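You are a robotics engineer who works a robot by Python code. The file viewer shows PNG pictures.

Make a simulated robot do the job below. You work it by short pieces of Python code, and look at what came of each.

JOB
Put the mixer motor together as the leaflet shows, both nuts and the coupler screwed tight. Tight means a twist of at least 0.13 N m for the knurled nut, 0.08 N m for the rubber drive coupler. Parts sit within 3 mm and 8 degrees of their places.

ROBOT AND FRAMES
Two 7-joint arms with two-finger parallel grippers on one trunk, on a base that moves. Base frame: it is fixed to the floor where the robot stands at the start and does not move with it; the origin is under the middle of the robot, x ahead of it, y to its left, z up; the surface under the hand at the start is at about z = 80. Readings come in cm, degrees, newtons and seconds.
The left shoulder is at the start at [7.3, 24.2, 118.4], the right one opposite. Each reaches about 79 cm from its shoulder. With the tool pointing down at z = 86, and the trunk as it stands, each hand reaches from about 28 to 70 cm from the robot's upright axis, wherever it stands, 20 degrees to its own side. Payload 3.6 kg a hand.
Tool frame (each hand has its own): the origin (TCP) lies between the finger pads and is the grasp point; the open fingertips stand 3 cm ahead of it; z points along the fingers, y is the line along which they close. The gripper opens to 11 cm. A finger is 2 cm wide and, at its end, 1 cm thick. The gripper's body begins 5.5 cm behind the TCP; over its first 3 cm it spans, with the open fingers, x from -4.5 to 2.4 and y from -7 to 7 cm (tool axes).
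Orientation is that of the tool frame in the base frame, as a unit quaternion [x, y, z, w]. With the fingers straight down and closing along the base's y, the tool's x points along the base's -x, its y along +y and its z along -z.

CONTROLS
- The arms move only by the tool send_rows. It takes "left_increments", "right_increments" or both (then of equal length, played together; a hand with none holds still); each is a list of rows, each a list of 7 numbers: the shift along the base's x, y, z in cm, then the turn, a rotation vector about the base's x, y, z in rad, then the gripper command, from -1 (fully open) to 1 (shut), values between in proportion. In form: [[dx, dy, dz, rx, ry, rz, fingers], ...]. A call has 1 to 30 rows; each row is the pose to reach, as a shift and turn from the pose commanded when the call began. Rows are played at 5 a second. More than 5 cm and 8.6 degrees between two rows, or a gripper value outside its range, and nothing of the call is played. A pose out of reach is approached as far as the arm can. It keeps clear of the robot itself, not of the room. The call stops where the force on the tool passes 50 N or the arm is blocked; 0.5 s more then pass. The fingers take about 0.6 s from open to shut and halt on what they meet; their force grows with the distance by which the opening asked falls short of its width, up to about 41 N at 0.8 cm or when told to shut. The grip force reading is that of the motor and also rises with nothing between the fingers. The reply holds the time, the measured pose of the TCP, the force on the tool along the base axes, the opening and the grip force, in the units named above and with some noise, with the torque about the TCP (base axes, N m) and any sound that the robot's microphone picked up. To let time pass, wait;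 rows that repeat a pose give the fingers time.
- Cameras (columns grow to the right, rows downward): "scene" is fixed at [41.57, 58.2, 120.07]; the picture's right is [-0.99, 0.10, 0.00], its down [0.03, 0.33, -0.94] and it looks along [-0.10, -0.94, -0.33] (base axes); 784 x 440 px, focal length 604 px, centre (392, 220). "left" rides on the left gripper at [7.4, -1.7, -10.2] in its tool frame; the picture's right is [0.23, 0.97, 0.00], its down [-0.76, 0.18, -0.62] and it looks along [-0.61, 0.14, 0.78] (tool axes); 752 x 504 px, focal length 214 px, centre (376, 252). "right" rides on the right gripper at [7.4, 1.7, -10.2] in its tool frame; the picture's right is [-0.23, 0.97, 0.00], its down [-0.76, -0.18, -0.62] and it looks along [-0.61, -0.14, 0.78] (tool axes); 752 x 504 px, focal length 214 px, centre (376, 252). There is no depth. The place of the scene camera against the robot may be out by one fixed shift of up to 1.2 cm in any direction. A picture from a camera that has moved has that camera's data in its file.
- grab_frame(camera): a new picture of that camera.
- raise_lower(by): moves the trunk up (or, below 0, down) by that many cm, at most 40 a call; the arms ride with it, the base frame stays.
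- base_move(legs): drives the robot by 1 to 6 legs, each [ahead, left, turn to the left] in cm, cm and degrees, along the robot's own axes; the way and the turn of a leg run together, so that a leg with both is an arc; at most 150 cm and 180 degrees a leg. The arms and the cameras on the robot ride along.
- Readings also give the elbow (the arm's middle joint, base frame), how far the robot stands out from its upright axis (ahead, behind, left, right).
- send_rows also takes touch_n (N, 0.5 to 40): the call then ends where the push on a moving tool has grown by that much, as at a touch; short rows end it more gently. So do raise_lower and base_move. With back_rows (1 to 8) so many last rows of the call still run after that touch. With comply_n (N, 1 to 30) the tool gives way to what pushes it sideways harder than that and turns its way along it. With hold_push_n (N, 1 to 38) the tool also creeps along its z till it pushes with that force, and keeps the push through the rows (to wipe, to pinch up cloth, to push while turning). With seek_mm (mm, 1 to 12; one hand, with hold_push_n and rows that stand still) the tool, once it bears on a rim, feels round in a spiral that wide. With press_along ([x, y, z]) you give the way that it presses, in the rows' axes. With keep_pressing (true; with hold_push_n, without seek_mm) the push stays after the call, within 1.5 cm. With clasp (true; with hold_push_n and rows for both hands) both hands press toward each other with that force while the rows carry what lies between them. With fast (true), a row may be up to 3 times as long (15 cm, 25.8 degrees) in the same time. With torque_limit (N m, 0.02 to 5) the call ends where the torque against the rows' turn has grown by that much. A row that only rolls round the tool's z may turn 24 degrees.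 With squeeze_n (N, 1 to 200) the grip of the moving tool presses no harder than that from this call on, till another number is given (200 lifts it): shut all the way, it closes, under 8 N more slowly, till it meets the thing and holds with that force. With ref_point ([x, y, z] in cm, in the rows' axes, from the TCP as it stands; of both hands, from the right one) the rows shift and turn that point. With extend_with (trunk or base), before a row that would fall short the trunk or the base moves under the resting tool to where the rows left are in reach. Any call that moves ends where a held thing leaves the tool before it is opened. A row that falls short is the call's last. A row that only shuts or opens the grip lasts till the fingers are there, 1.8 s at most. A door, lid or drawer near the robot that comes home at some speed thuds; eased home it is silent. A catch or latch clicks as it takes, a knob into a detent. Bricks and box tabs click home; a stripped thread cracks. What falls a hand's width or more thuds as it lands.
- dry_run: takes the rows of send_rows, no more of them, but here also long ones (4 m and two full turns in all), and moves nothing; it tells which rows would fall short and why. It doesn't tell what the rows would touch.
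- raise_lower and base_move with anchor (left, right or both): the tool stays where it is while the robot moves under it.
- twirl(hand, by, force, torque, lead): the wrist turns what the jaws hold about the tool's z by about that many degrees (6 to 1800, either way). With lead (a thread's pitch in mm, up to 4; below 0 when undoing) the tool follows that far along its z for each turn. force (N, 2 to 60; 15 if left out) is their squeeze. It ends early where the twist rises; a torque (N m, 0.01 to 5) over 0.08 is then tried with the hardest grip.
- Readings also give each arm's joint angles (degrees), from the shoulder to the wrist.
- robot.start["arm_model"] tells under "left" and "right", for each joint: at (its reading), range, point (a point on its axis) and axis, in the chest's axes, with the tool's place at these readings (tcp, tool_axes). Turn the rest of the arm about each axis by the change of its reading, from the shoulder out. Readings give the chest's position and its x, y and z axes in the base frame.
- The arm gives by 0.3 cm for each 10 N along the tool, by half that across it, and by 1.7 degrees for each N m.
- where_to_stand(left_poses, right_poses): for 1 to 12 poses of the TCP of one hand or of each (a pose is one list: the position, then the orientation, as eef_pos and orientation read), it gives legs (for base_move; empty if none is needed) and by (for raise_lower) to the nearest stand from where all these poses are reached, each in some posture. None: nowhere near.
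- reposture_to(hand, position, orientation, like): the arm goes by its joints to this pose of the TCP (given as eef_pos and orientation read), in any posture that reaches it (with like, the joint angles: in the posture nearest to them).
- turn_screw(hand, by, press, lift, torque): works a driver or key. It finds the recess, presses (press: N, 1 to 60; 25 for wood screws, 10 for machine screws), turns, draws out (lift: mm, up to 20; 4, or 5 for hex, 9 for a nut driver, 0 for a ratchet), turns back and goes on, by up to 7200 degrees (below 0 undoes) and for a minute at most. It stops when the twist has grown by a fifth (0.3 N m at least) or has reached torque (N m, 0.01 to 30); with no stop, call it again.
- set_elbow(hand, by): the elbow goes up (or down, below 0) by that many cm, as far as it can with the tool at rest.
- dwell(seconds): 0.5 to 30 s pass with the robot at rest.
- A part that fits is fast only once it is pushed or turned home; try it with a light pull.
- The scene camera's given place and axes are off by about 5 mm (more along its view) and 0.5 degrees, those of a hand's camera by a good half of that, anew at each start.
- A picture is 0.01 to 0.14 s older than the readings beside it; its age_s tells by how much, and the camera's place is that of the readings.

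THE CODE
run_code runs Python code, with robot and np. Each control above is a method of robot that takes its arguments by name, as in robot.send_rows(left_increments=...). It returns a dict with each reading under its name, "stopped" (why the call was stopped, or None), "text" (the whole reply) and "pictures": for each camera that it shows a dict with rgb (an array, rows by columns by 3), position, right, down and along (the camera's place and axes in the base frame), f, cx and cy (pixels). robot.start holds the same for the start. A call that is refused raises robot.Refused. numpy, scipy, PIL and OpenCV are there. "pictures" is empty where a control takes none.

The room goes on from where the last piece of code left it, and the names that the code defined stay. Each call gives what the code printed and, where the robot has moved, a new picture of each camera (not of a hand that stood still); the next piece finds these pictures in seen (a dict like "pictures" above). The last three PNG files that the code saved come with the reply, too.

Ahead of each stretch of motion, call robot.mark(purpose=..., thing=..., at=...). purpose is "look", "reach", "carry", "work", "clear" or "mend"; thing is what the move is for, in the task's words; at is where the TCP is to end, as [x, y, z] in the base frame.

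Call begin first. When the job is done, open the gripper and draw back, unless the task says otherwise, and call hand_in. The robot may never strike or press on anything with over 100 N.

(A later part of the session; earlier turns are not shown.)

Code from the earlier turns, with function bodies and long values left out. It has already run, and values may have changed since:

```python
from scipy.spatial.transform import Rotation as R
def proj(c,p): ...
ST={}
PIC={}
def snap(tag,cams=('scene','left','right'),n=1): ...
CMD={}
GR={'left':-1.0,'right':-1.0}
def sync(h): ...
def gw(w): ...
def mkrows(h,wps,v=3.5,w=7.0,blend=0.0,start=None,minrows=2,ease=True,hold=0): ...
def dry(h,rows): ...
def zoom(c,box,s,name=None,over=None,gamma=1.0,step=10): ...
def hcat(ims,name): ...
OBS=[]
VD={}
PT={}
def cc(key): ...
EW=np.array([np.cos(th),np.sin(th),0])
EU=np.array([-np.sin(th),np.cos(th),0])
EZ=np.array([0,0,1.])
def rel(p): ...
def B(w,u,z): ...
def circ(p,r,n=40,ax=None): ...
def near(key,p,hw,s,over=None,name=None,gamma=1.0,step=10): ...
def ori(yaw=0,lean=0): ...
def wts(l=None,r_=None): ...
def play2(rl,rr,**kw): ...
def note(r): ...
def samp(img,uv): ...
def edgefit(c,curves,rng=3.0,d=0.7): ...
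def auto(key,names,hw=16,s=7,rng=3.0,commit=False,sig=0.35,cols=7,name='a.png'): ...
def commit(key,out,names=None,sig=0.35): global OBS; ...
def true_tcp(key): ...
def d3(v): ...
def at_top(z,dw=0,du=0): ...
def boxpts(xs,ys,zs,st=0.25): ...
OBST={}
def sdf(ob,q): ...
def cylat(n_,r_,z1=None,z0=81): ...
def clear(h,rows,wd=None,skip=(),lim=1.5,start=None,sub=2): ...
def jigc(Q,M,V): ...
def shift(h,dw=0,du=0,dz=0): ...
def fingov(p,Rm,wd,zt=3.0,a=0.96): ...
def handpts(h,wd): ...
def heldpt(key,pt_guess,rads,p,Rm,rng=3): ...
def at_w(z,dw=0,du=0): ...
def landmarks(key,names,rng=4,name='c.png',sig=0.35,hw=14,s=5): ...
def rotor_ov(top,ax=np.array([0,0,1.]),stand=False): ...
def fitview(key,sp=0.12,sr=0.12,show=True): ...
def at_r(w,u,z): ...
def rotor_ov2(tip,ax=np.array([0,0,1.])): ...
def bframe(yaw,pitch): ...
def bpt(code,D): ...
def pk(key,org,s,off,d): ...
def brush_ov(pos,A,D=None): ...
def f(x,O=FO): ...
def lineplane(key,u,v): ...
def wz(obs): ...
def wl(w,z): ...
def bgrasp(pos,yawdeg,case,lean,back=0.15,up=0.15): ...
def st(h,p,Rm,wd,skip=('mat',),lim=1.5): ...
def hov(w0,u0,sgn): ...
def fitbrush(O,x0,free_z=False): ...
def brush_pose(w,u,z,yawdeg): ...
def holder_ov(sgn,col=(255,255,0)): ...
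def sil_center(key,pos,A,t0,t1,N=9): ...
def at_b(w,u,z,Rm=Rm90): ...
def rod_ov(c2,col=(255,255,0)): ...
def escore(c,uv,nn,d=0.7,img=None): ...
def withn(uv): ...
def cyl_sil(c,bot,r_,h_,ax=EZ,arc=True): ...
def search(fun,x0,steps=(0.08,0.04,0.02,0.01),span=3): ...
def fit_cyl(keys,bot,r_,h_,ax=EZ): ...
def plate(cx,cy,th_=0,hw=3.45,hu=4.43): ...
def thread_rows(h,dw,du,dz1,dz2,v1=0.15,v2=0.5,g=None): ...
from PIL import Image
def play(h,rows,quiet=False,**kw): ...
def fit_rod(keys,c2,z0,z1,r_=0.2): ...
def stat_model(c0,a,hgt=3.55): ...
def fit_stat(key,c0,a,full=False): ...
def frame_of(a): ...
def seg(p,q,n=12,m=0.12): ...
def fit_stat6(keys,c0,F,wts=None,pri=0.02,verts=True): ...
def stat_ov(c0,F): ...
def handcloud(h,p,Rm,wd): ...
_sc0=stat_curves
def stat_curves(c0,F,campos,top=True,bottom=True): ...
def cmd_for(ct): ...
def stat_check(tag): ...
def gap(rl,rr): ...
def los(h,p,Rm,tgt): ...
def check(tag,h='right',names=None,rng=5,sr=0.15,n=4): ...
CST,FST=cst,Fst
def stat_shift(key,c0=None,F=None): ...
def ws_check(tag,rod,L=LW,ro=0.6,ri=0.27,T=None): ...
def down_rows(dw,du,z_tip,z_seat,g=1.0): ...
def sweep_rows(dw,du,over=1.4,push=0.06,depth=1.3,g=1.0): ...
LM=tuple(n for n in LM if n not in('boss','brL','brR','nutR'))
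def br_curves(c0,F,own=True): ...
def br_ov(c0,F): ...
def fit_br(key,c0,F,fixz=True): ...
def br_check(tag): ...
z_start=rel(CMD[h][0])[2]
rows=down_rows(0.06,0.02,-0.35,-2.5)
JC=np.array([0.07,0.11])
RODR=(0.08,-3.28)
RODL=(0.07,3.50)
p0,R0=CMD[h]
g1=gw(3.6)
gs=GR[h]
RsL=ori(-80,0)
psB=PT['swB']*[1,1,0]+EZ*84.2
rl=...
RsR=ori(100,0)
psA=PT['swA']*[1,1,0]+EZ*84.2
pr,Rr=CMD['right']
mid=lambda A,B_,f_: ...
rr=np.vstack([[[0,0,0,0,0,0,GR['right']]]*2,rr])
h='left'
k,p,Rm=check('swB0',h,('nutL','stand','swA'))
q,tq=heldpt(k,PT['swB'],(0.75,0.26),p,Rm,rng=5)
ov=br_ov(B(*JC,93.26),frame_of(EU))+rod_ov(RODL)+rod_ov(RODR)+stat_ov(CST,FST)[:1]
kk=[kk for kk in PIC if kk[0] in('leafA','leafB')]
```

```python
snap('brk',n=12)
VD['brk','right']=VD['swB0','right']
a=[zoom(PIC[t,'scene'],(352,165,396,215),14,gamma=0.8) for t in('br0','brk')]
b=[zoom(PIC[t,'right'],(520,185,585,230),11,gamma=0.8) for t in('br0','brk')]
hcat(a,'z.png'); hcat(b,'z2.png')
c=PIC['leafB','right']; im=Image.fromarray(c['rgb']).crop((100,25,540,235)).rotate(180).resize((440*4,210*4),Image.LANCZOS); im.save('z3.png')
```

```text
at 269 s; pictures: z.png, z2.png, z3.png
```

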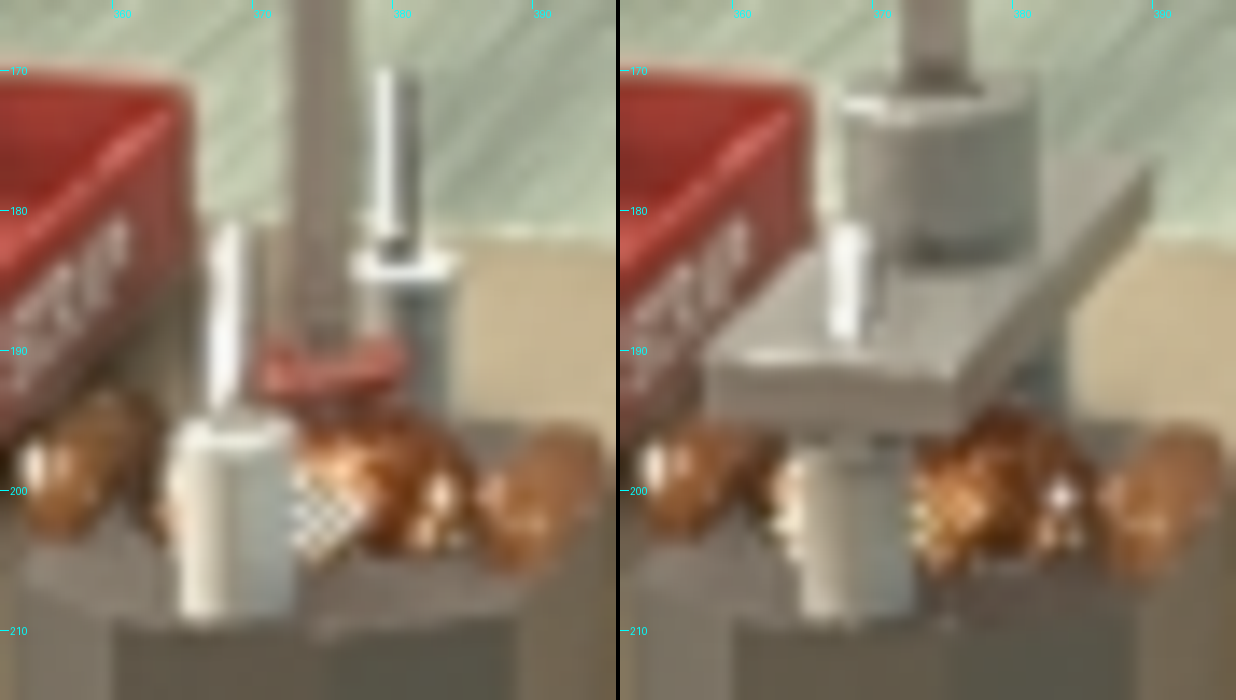

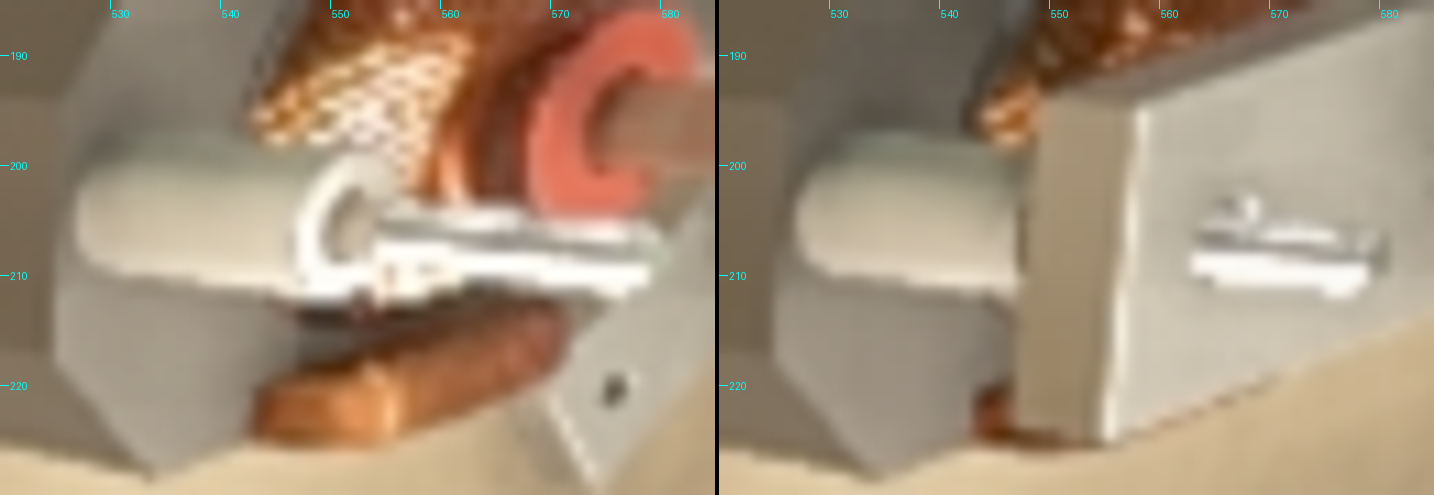

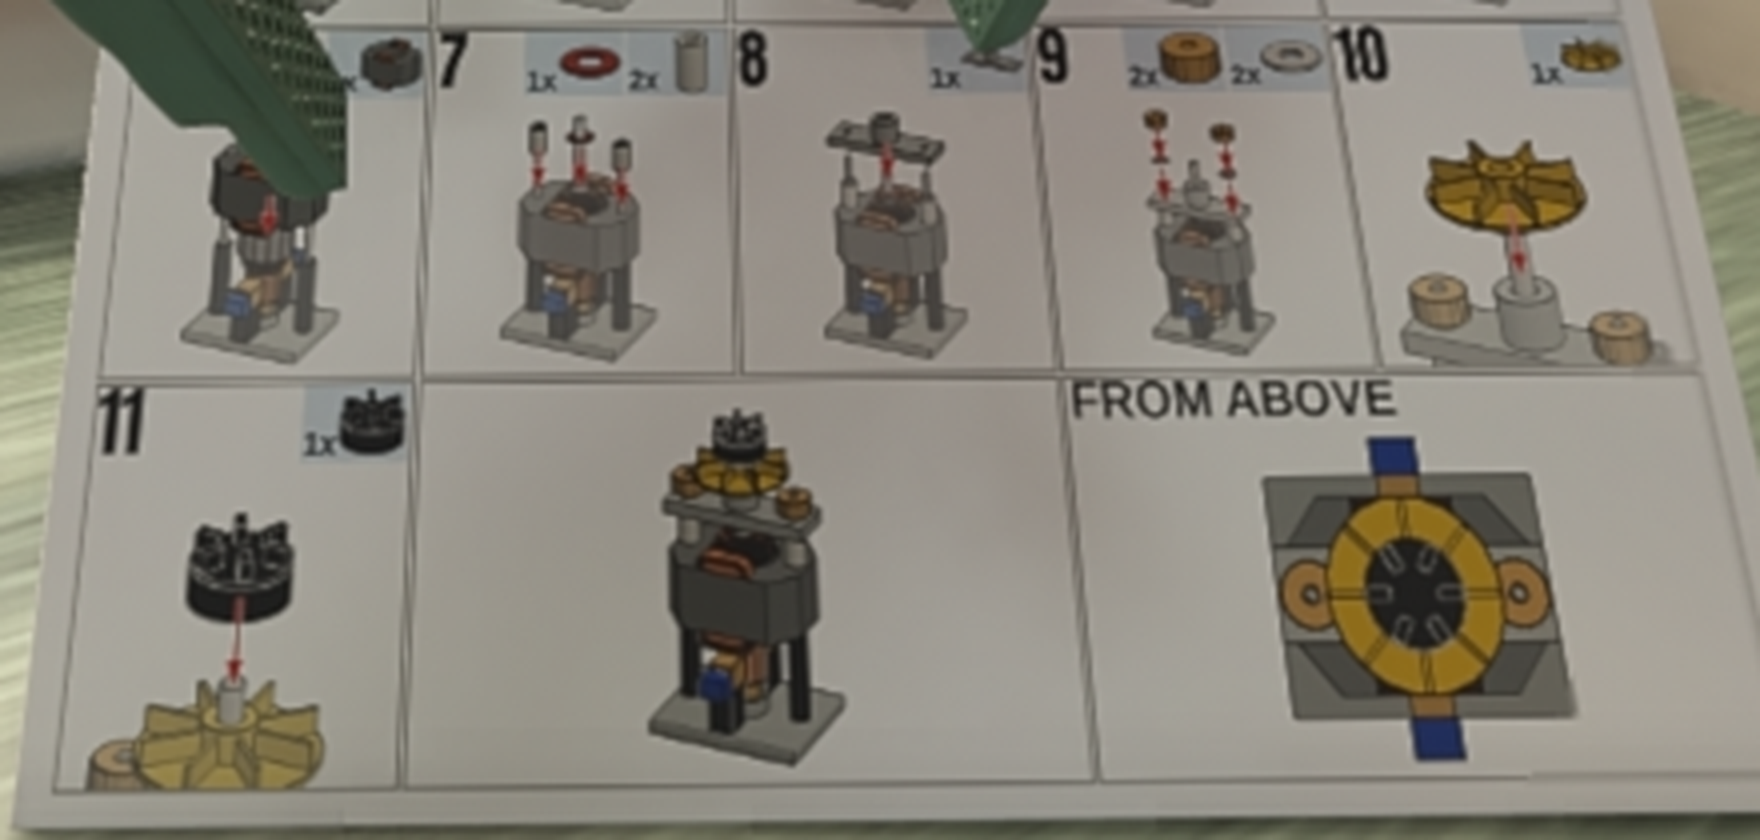

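```python
a=[zoom(PIC['br4','left'],(370,158,402,192),16,gamma=0.8,step=5),zoom(PIC['br4','left'],(350,225,390,275),11,gamma=0.8,step=5),zoom(PIC['br3','left'],(370,158,402,192),16,gamma=0.8,step=5)]
hcat(a,'z.png')
hcat([zoom(PIC['br0','left'],(0,340,110,460),7,gamma=0.9),zoom(PIC['st9','left'],(375,138,420,182),16,gamma=0.9)],'z2.png')
```

```text
at 269 s; pictures: z.png, z2.png
```

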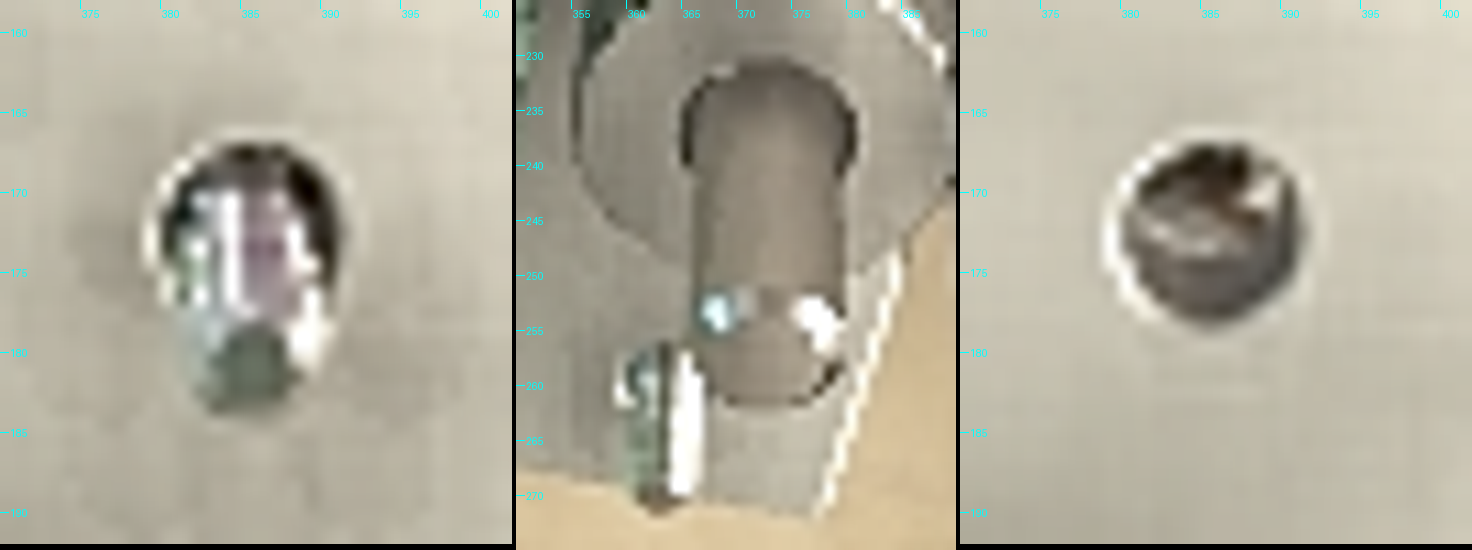

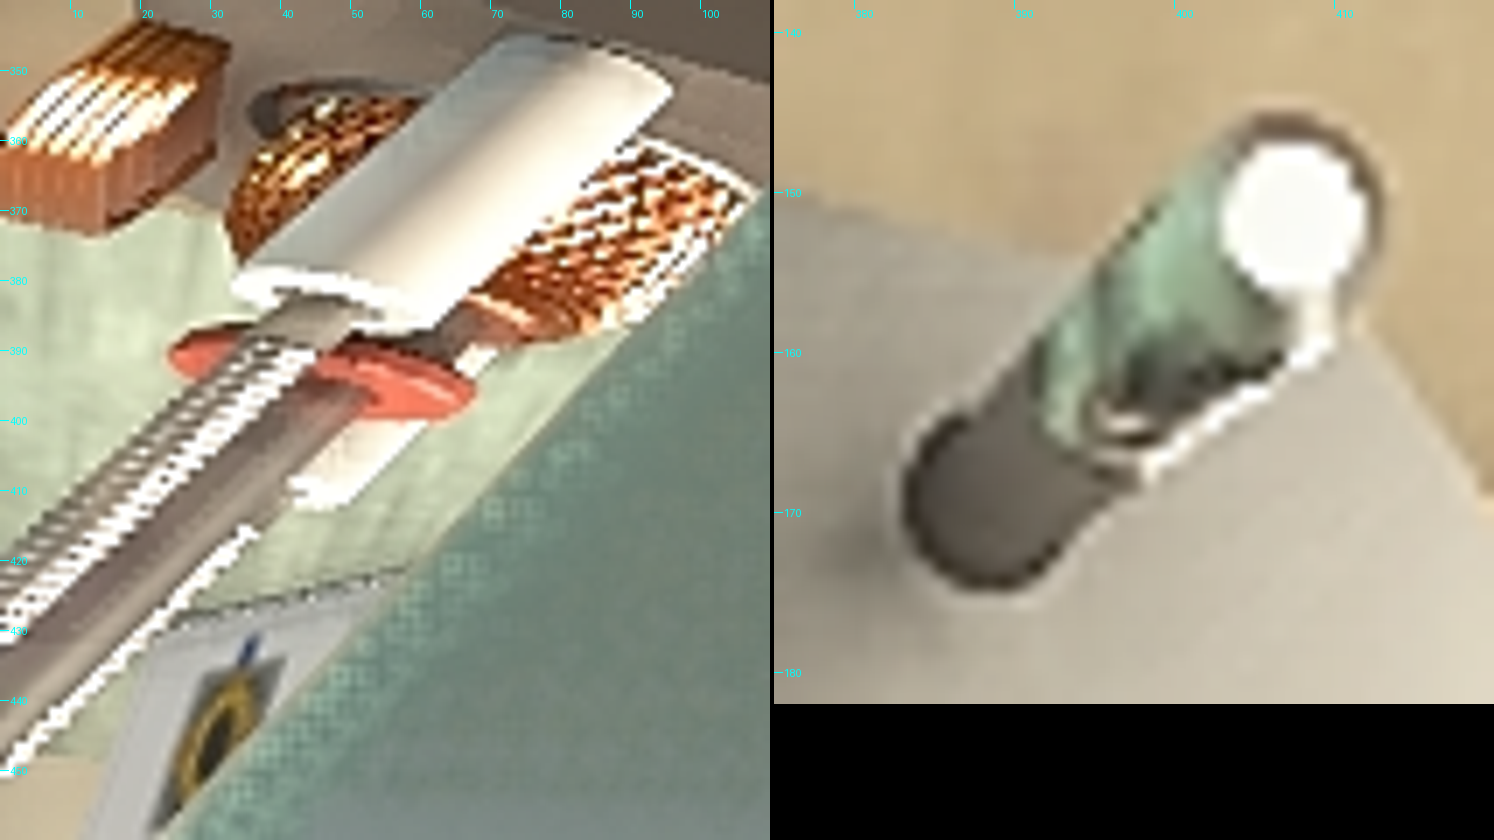

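```python
h='right'
OBST['bridge']=('box',(JC[0]-1.45,JC[1]-4.5,92.75),(JC[0]+1.4,JC[1]+4.5,93.6)); OBST['bossP']=('cyl',*JC,1.05,93,95.4)
R90=ori(90,0); pm=B(*JC,93.56+2.55)
pr,Rr=CMD[h]
rows=mkrows(h,[(B(-1,-9,101),mid(Rr,R90,0.75),gw(4.0)),(pm+EZ*4.2-EU*2,R90,gw(4.0)),(pm+EZ*1.4,R90,gw(4.0))],v=2.8,blend=0.8,hold=3)
print(len(rows),clear(h,rows,lim=2)); print(dry(h,rows))
robot.mark(purpose='mend',thing='bridge, which stopped 3 mm above the white spacers',at=pm.tolist())
r=play(h,rows)
k,p,Rm=check('bm0',h,('stand','nutL','swA','fan'))
ss=stat_shift(k); print(ss)
cb,Fb=fit_br(k,B(*JC,93.56),frame_of(EU)); print('bridge',rel(cb).round(3),'axis %.2f'%np.degrees(np.arctan2(Fb[:,0]@EU,Fb[:,0]@EW)),(Rm.T@(cb-p)).round(3))
ov=br_ov(cb,Fb)+rod_ov(RODL)+rod_ov(RODR)+stat_ov(CST,FST)[:1]
hcat([near(k,cb-EU*0.5,(50,75),6,ov),near(k,B(*RODR,93.6),(18,18),18,None,gamma=0.8),near(k,B(*RODL,93.6),(14,14),18,None,gamma=0.8)],'z.png')
```

```text
20 [(0.9, ('bridge', 'tip'), 20.0), (0.94, ('bossP', 'tip'), 15.5), (1.58, ('shaft', 'tip'), 15.5), (1.6, ('shaft', 'fing'), 16.0), (1.7, ('bossP', 'fing'), 17.0)]
every row is in reach
t=272.8 right pos [35.08, -31.6, 97.57] F [-0.1, 0.3, -0.5] T [0.03, 0.0, 0.04] w 4.00 gf 0.0 | stopped: None | right joints allow a turn about the tool's z of: [190.0, -230.0]
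no landmarks
bias [-0.166 -0.081  0.264] [ 0.092 -0.086 -0.341]
[-0.05  0.23]
bridge [-0.045  0.285 93.56 ] axis 90.57 [-0.249 -0.043  4.215]
at 273 s; pictures: scene, right, z.png
```

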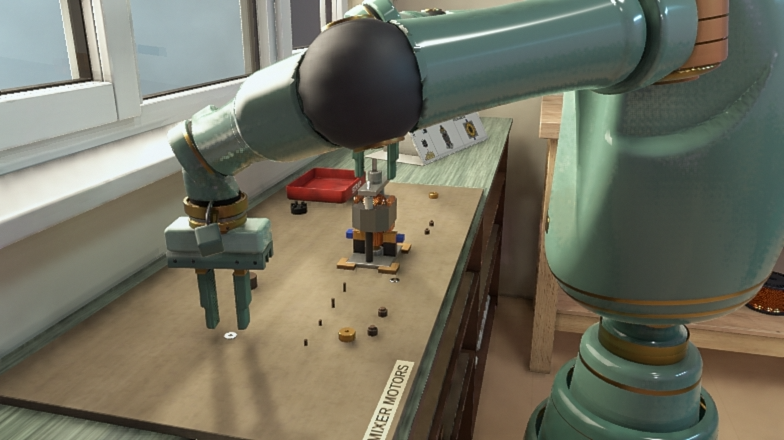

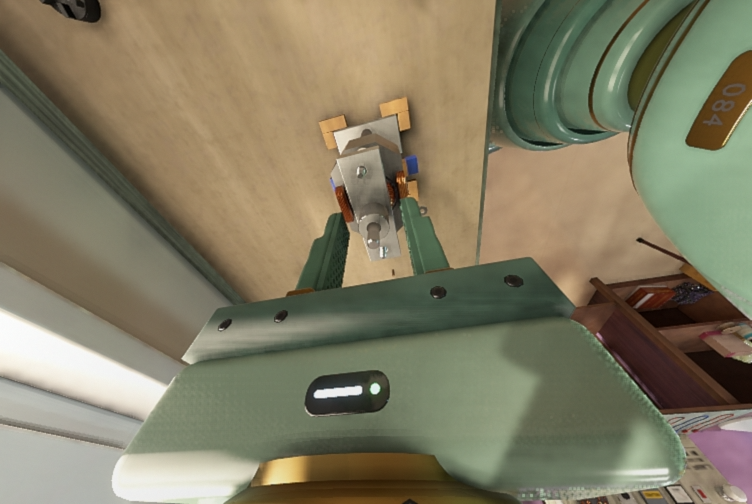

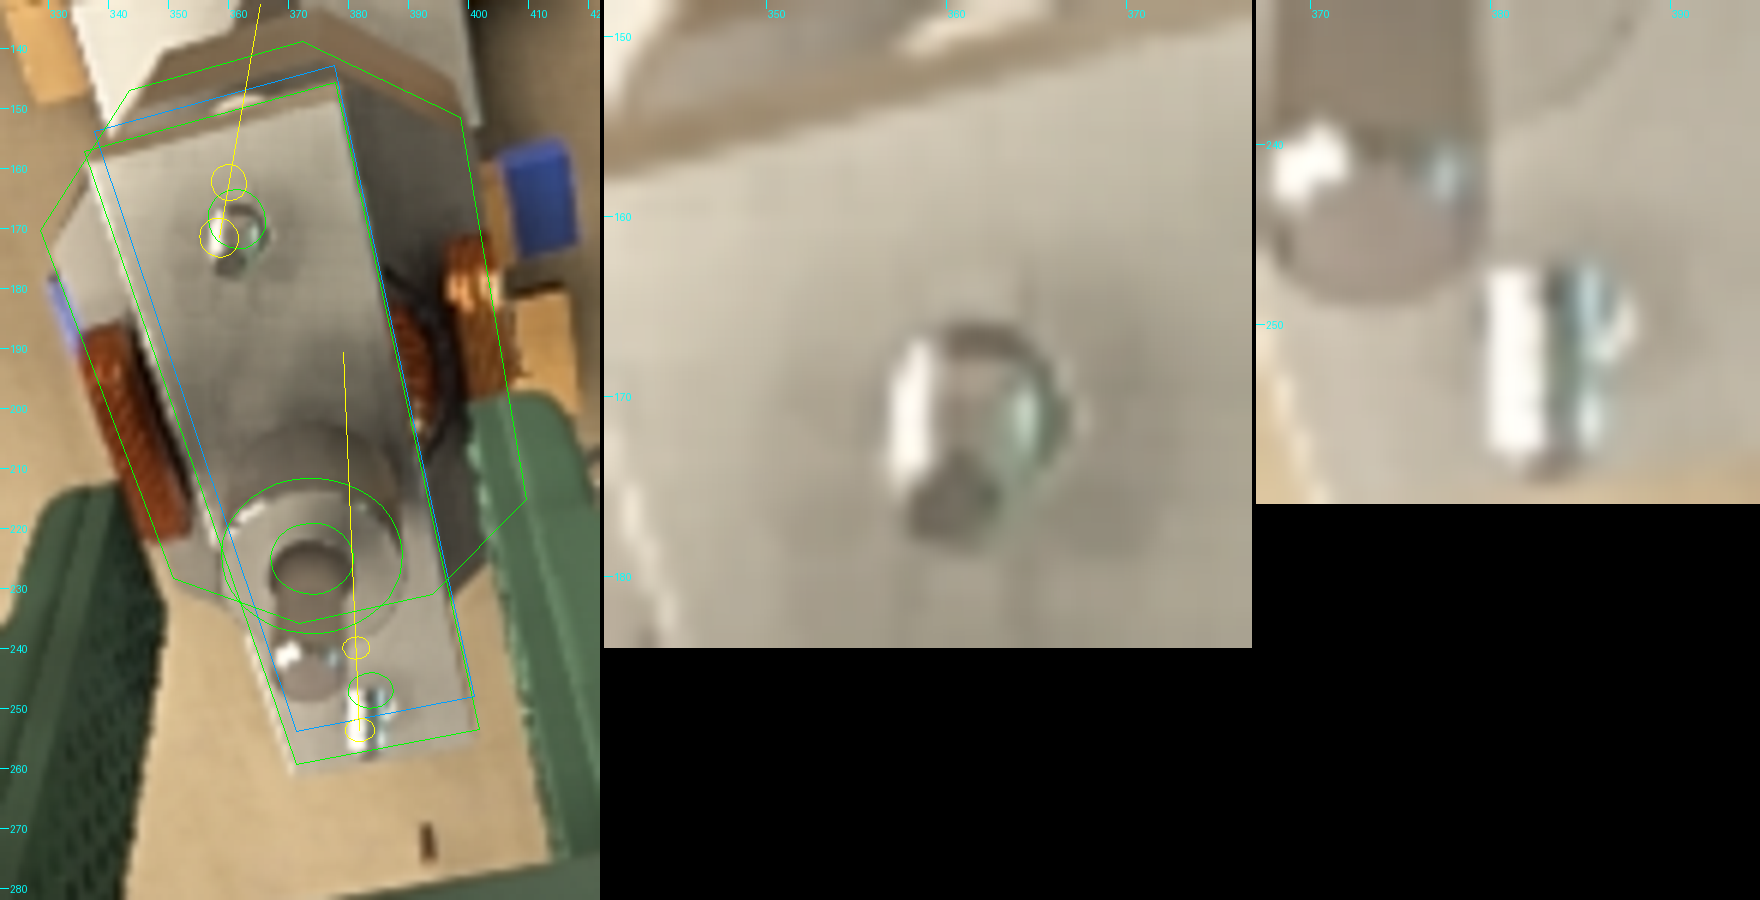

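```python
def fit_cam(key,curves_fn,sp=0.25):
    """shift the camera of this picture so that known curves fit"""
    vd0=VD.get(key,np.zeros(6)).copy(); im=PIC[key]['rgb'].astype(np.float32); c0=cc(key); cv=curves_fn(c0['position'])
    def f(x):
        c=dict(c0); c['position']=c0['position']+x[0]*EW+x[1]*EU+x[2]*EZ
        q=[withn(proj(c,a)) for a in cv]
        return escore(c,np.vstack([a for a,b in q]),np.vstack([b for a,b in q]),img=im).mean()-0.1*(x@x)/sp**2*0.5
    x=search(f,[0,0,0],steps=(0.1,0.05,0.02,0.01),span=4)
    vd0[:3]+=x[0]*EW+x[1]*EU+x[2]*EZ; VD[key]=vd0; print('camera shift',x.round(2)); return true_tcp(key)
CB=B(0.0,0.15,93.56); FB=frame_of(EU)
p,Rm=fit_cam(k,lambda cp:br_curves(CB,FB)+[circ(CB+EZ*1.79,1.05)]+[cv for cv in _sc0(CST,FST,cp)[3:]])
print(rel(p),d3(p-CMD[h][0]),Rm.T@(CB-p))
ov=br_ov(CB,FB)+rod_ov(RODL)+rod_ov(RODR)+stat_ov(CST,FST)[:2]
hcat([near(k,cb-EU*0.5,(50,75),6,ov),near(('bm0','scene'),CB,(30,30),10,ov+[(p+np.array([(x_,y_,3.2) for x_,y_ in((-1,s*2),(1,s*2),(1,s*3),(-1,s*3),(-1,s*2))])@Rm.T,(255,0,255)) for s in(-1,1)])],'z.png')
```

```text
camera shift [ 0.01 -0.22 -0.25]
[-0.086 -0.191 97.524] [-0.156 -0.301  0.014] [-0.335 -0.078  3.965]
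at 273 s; pictures: z.png
```

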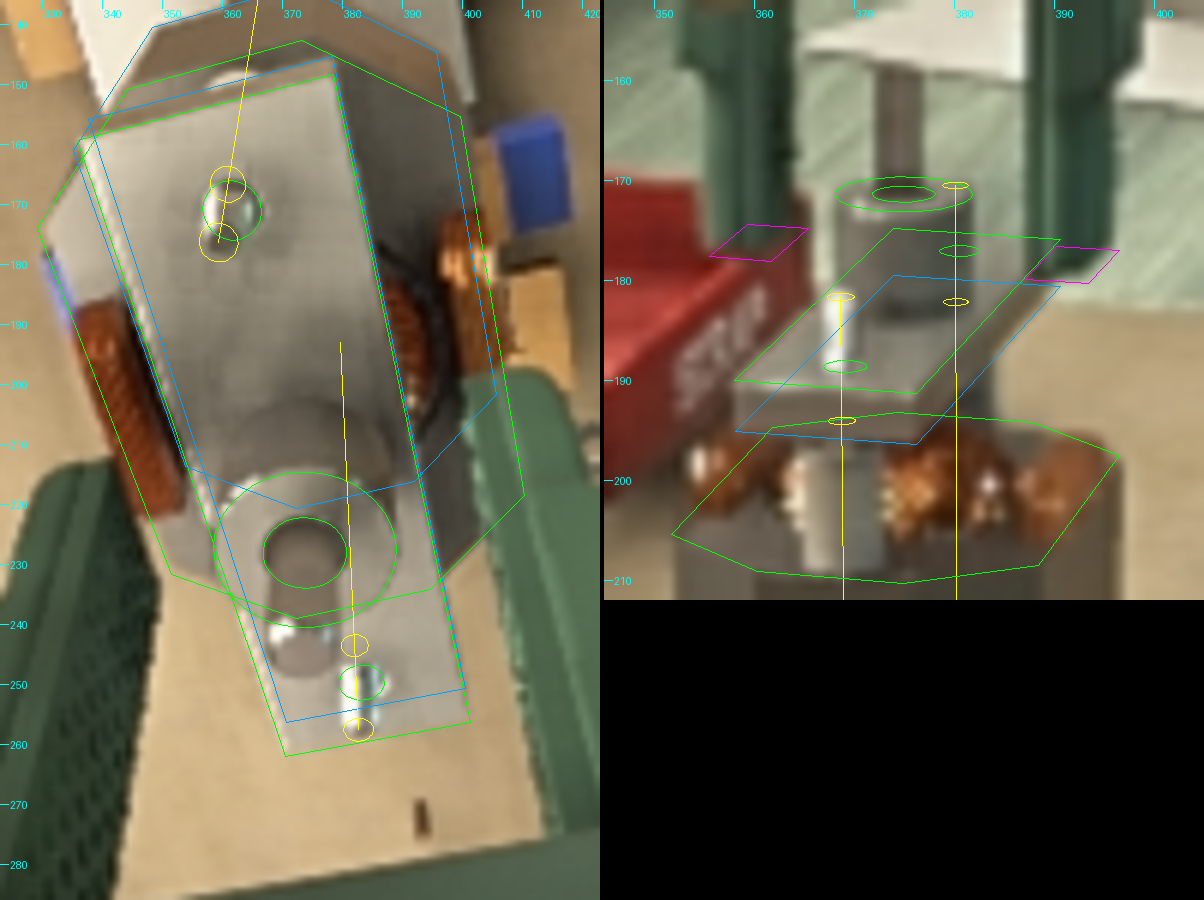

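```python
h='right'
r=play(h,mkrows(h,[(shift(h,0.09,0.3,-1.42),None,gw(3.6))],v=0.6,hold=1),touch_n=5)
r=play(h,[[0,0,0,0,0,0,1]]*3,squeeze_n=28)
snap('bm1',n=3)
z_start=rel(CMD[h][0])[2]; m0=r['right_eef_pos'][2]
rows=[[0,0,z,0,0,0,1] for z in np.arange(-0.08,-0.75,-0.08)]
r=play(h,rows,touch_n=8)
print('sank',r['right_eef_pos'][2]-m0)
snap('bm2',n=4)
hcat([zoom(PIC[t,'scene'],(352,165,396,215),12,gamma=0.8) for t in('bm0','bm1','bm2')],'z.png')
hcat([zoom(PIC[t,'right'],(330,140,410,280),6,gamma=0.8) for t in('bm1','bm2')],'z2.png')
```

```text
t=274.3 right pos [35.14, -31.39, 96.28] F [-0.9, 0.0, -0.5] T [0.02, 0.0, -0.03] w 3.70 gf 0.0 | stopped: None | right joints allow a turn about the tool's z of: [190.0, -230.0]
t=275.5 right pos [35.33, -31.36, 96.15] F [-0.5, -1.7, 0.1] T [-0.05, 0.03, -0.01] w 2.75 gf 24.1 | stopped: None | right joints allow a turn about the tool's z of: [190.0, -230.0]
t=277.2 right pos [35.3, -31.35, 96.1] F [-1.0, -0.9, 0.9] T [-0.01, 0.02, -0.02] w 2.75 gf 24.2 | stopped: stopped in row 6 (right hand): the force on the tool changed by as much as was asked; the commanded pose now lies on the row's line, as far along as the tool got | right joints allow a turn about the tool's z of: [190.0, -230.0] / stopped in row 6 (right hand): the force on the tool changed by as much as was asked; the commanded pose now lies on the row's line, as far along as the tool got
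sank -0.05000000000001137
at 277 s; pictures: scene, right, z.png, z2.png
```

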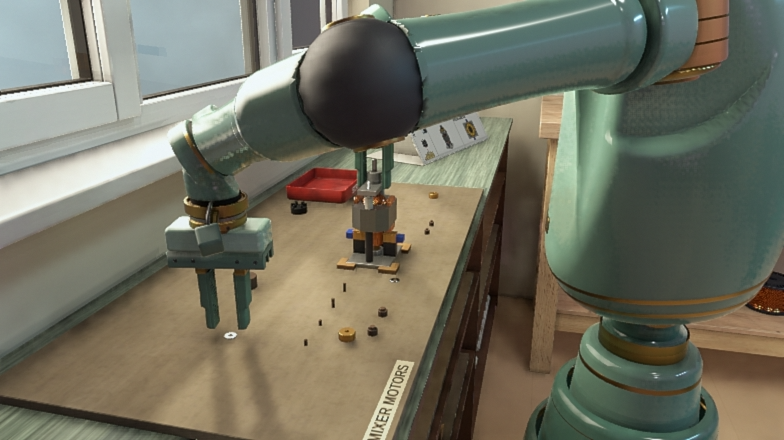

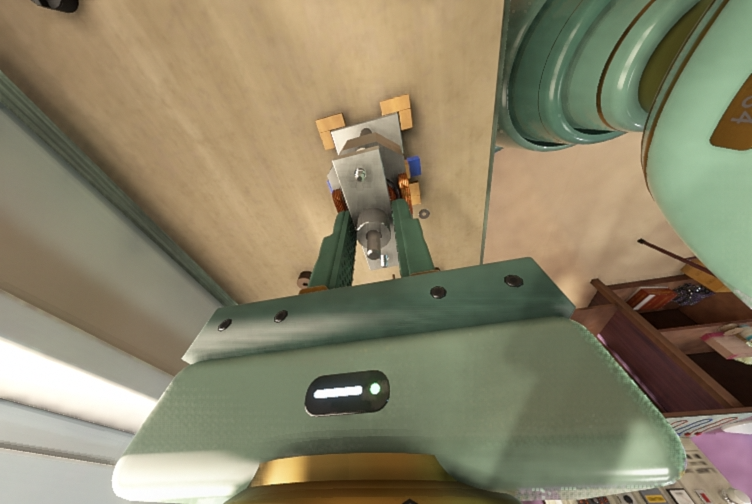

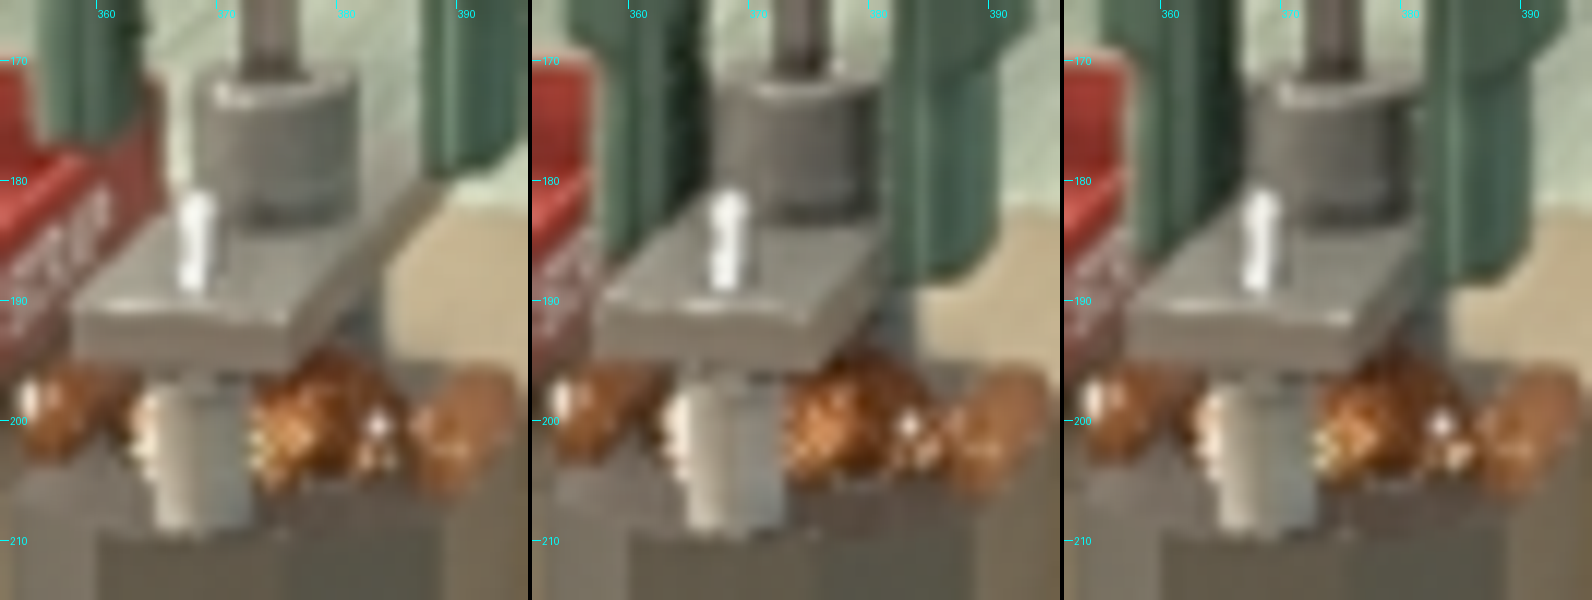

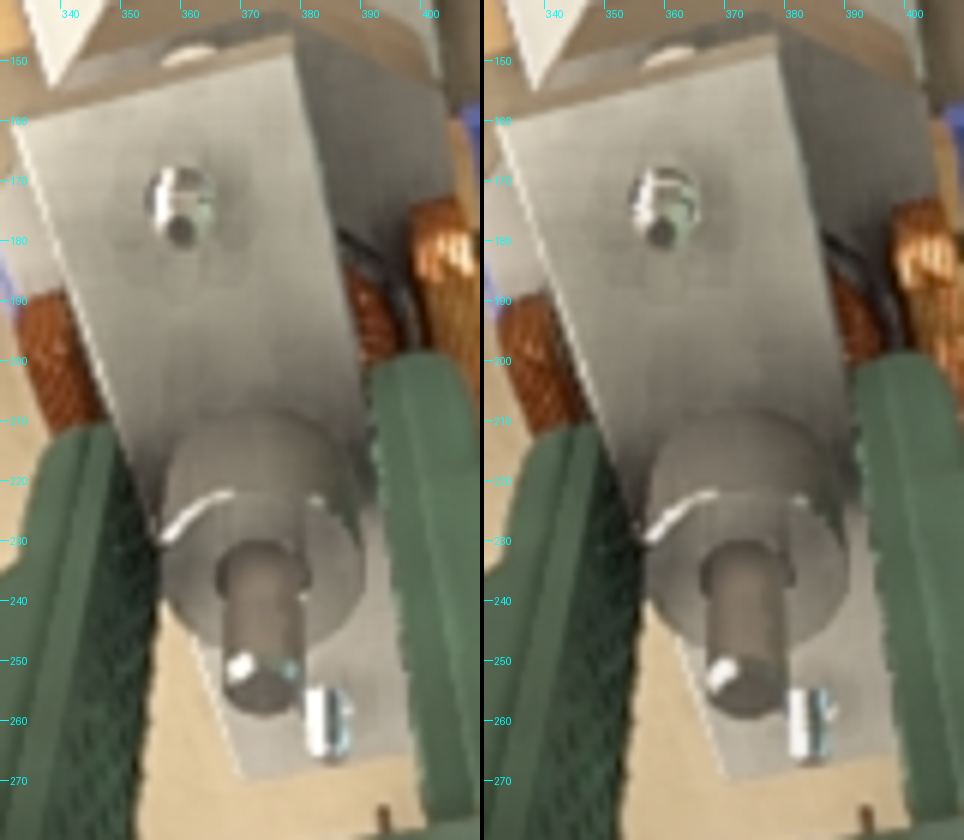

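```python
h='right'
m0=ST['right_eef_pos'][2]
r=play(h,[[0,0,0,0,0,0,1]]*6,squeeze_n=200,hold_push_n=18,seek_mm=1.2)
print(r['text'])
print('sank',r['right_eef_pos'][2]-m0)
snap('bm3',n=4)
hcat([zoom(PIC[t,'scene'],(352,165,396,215),12,gamma=0.8) for t in('bm2','bm3')],'z.png')
hcat([zoom(PIC[t,'right'],(330,140,410,280),6,gamma=0.8) for t in('bm2','bm3')],'z2.png')
```

```text
t=294.1 right pos [35.01, -31.38, 95.82] F [0.0, -1.7, 9.0] T [0.02, 0.0, 0.09] w 2.76 gf 40.3 | stopped: None | right joints allow a turn about the tool's z of: [190.0, -230.0] / the right tool went since the first touch: [-0.15, 0.03, -0.31]
clock: 294.1
left_eef_pos: [54.76, -8.45, 85.63]
left_orientation: [0.761, 0.648, -0.003, 0.0]
left_contact_force: [-0.1, 0.7, 0.1]
left_mean force: [0.0, 0.01, -0.07]
left_torque: [0.02, -0.04, 0.02]
left_gripper_width: 2.68
left_gripper_force: 0.1
left_joint angles: [89.9, 47.1, -101.5, 87.8, 109.5, -85.2, -12.9]
left_elbow: [39.58, 14.28, 114.03]
right_eef_pos: [35.01, -31.38, 95.82]
right_orientation: [-0.572, 0.82, -0.002, 0.0]
right_contact_force: [0.0, -1.7, 9.0]
right_mean force: [0.83, -0.87, 8.22]
right_torque: [0.02, 0.0, 0.09]
right_gripper_width: 2.76
right_gripper_force: 40.3
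right_joint angles: [91.7, 12.5, -88.2, 101.9, 119.7, -112.1, 36.4]
right_elbow: [22.16, -57.35, 114.23]
right joints allow a turn about the tool's z of: [190.0, -230.0]
the right tool went since the first touch: [-0.15, 0.03, -0.31]
trunk travel left (down, up): [-29.6, 46.7]
robot x, y, heading: [-4.61, -17.99, -19.6]
stands out: [58.5, 29.6, 52.2, 33.1]
chest position: [0.74, -19.77, 118.39]
chest axes: [[0.9314, -0.3311, -0.151], [0.335, 0.9422, 0.0], [0.1423, -0.0506, 0.9885]]
sank -0.28000000000000114
at 294 s; pictures: scene, right, z.png, z2.png
```

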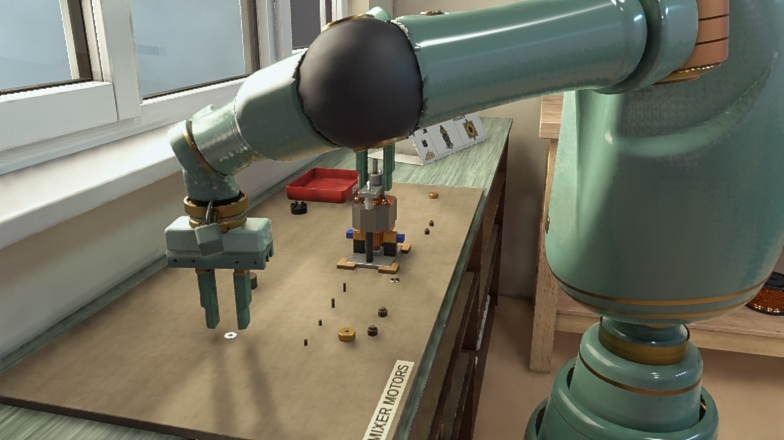

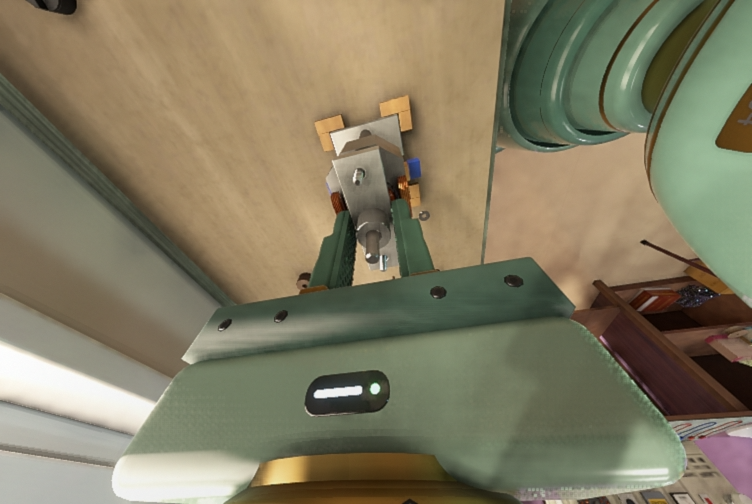

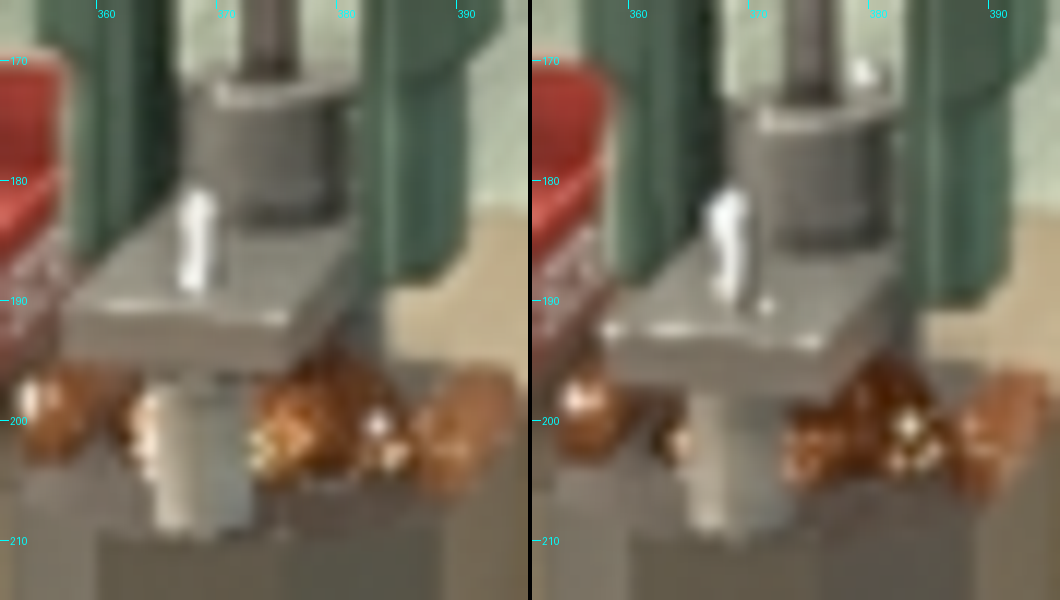

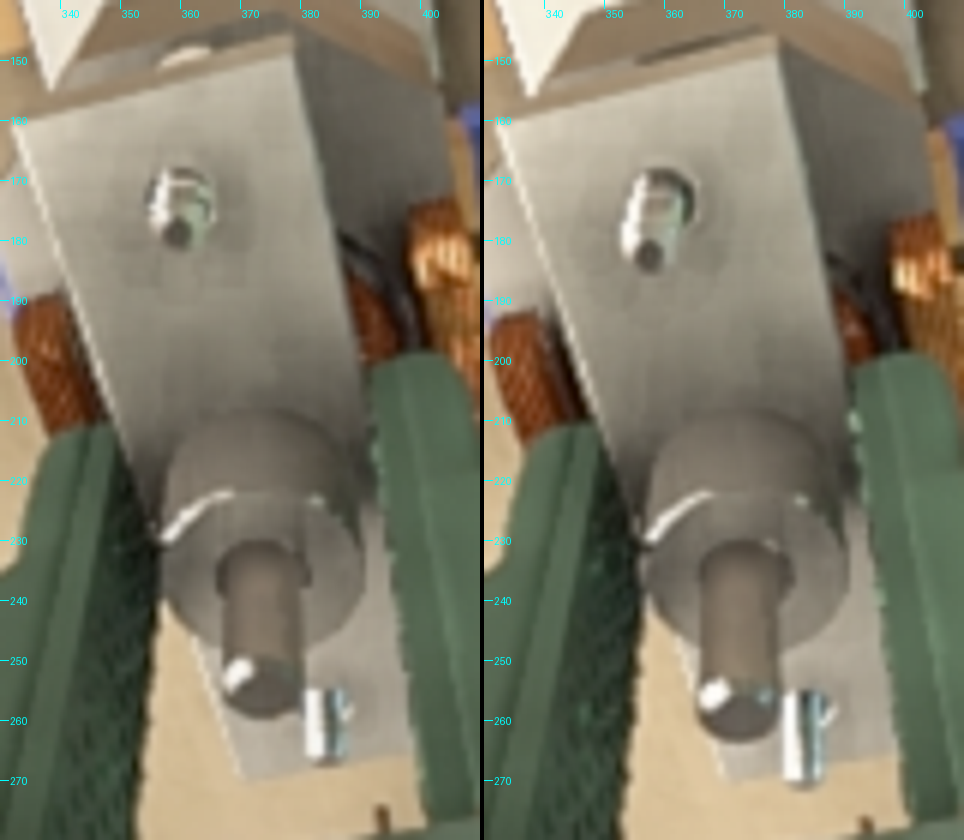

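```python
h='right'
OBST['bridge']=('box',(JC[0]-1.5,JC[1]-4.55,92.45),(JC[0]+1.45,JC[1]+4.55,93.3)); OBST['bossP']=('cyl',*JC,1.1,93,95.1)
g1=gw(3.6)
robot.mark(purpose='clear',thing='bridge',at=(CMD[h][0]+EZ*6).tolist())
r=play(h,[[0,0,0.2,0,0,0,1],[0,0,0.28,0,0,0,g1],[0,0,0.3,0,0,0,g1]])
sync(h); p0,R0=CMD[h]; print(rel(p0))
rows=mkrows(h,[(p0+EZ*5.6,R0,g1),(B(-5.3,7.2,101),RsR,gw(2.6)),(psA+EZ*9+EU*0.35,RsR,gw(2.6)),(psA+EZ*1.4+EU*0.25,RsR,gw(2.6))],v=2.6,blend=0.6,hold=3)
cl=clear(h,rows,lim=2.0); print(len(rows),cl); dr=dry(h,rows); print(dr)
assert 'every row' in dr
robot.mark(purpose='reach',thing='first steel washer',at=psA.tolist())
r=play(h,rows)
k,p,Rm=check('swA0',h,('stand','nutL','fan'))
q,tq=heldpt(k,PT['swA'],(0.75,0.26),p,Rm,rng=6); print(rel(q),tq)
near(k,q,35,8,[circ(q,0.75),circ(q,0.26)],'z.png')
```

```text
t=294.9 right pos [34.95, -31.3, 95.83] F [0.0, 0.2, 0.2] T [0.03, -0.01, -0.02] w 3.64 gf 0.1 | stopped: None | right joints allow a turn about the tool's z of: [190.0, -230.0]
[-0.167  0.194 95.886]
17 [(0.12, ('bridge', 'tip'), 0.0), (0.47, ('bossP', 'fing'), 0.0), (0.47, ('bossP', 'tip'), 1.0), (0.73, ('dome', 'tip'), 0.0), (0.79, ('shaft', 'tip'), 3.5), (1.16, ('shaft', 'fing'), 0.5), (1.22, ('coilN', 'tip'), 0.0), (1.24, ('coilF', 'tip'), 0.0), (1.4, ('mat', 'tip'), 14.0), (1.51, ('bridge', 'body'), 14.0), (1.66, ('plate', 'tip'), 14.0), (1.68, ('core', 'tip'), 0.0), (1.76, ('statorP', 'body'), 14.0), (1.89, ('bridge', 'fing'), 0.0), (1.95, ('bossP', 'cam'), 14.0)]
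every row is in reach
t=298.4 right pos [33.12, -22.24, 85.51] F [0.4, -0.1, 0.1] T [0.01, 0.0, 0.03] w 2.57 gf 0.0 | stopped: None | right joints allow a turn about the tool's z of: [150.0, -200.0]
('swA0', 'right') vd [-0.017  0.187  0.24 ] {'stand': [0.0, 0.2]}
bias [0.114 0.285 0.065] [-0.27  -0.016 -0.17 ]
[-4.981  8.092 81.149] [0.154 0.115 4.517]
at 298 s; pictures: scene, right, z.png
```

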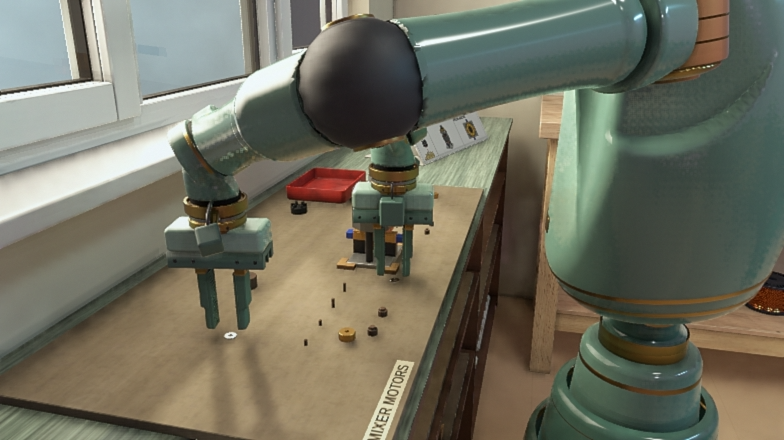

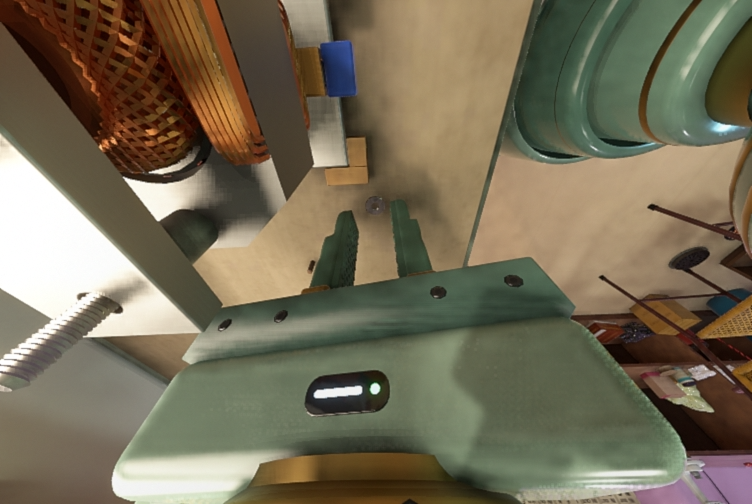

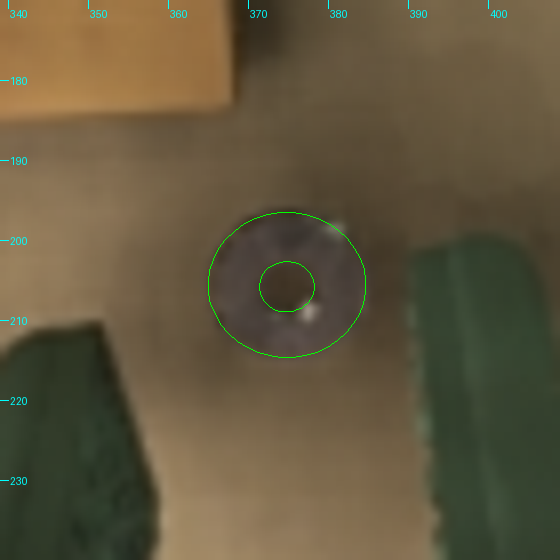

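```python
h='right'
VD.pop(k,None); OBS[:]=[o for o in OBS if o[0]!=k]
d=Rm@np.array([0.15,0.17,0]); d[2]=0
zs=[-0.4,-0.75,-0.95,-1.08,-1.2,-1.32,-1.44,-1.56,-1.68,-1.8]
rows=[[*(d*min(1,(i+1)/2)+EZ*z),0,0,0,gw(2.25)] for i,z in enumerate(zs)]
r=play(h,rows,touch_n=2)
print(rel(CMD[h][0]))
r=play(h,[[0,0,0,0,0,0,1]]*3,squeeze_n=8)
LM=('nutL','swB','stand','fan')
snap('swA1',n=4); k=('swA1',h); p,Rm=true_tcp(k)
q,tq=heldpt(k,p+Rm@np.array([0,-0.05,3.07]),(0.75,0.26),p,Rm); print(rel(q),tq)
hcat([near(k,q,35,8,[circ(q,0.75),circ(q,0.26)]),zoom(PIC[k],(0,270,140,410),5)],'z.png')
```

```text
t=300.4 right pos [32.89, -22.44, 84.24] F [0.6, -0.6, 2.3] T [-0.03, -0.05, -0.01] w 2.28 gf 0.6 | stopped: stopped in row 8 (right hand): the force on the tool changed by as much as was asked; the commanded pose now lies on the row's line, as far along as the tool got | right joints allow a turn about the tool's z of: [150.0, -200.0] / stopped in row 8 (right hand): the force on the tool changed by as much as was asked; the commanded pose now lies on the row's line, as far along as the tool got
[-5.058  7.949 84.338]
t=302.2 right pos [32.85, -22.38, 84.24] F [-0.9, -0.4, 0.5] T [0.0, 0.0, -0.03] w 1.43 gf 7.9 | stopped: None | right joints allow a turn about the tool's z of: [150.0, -200.0]
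[-5.108  7.927 81.226] [ 0.009 -0.018  3.07 ]
at 302 s; pictures: scene, right, z.png
```

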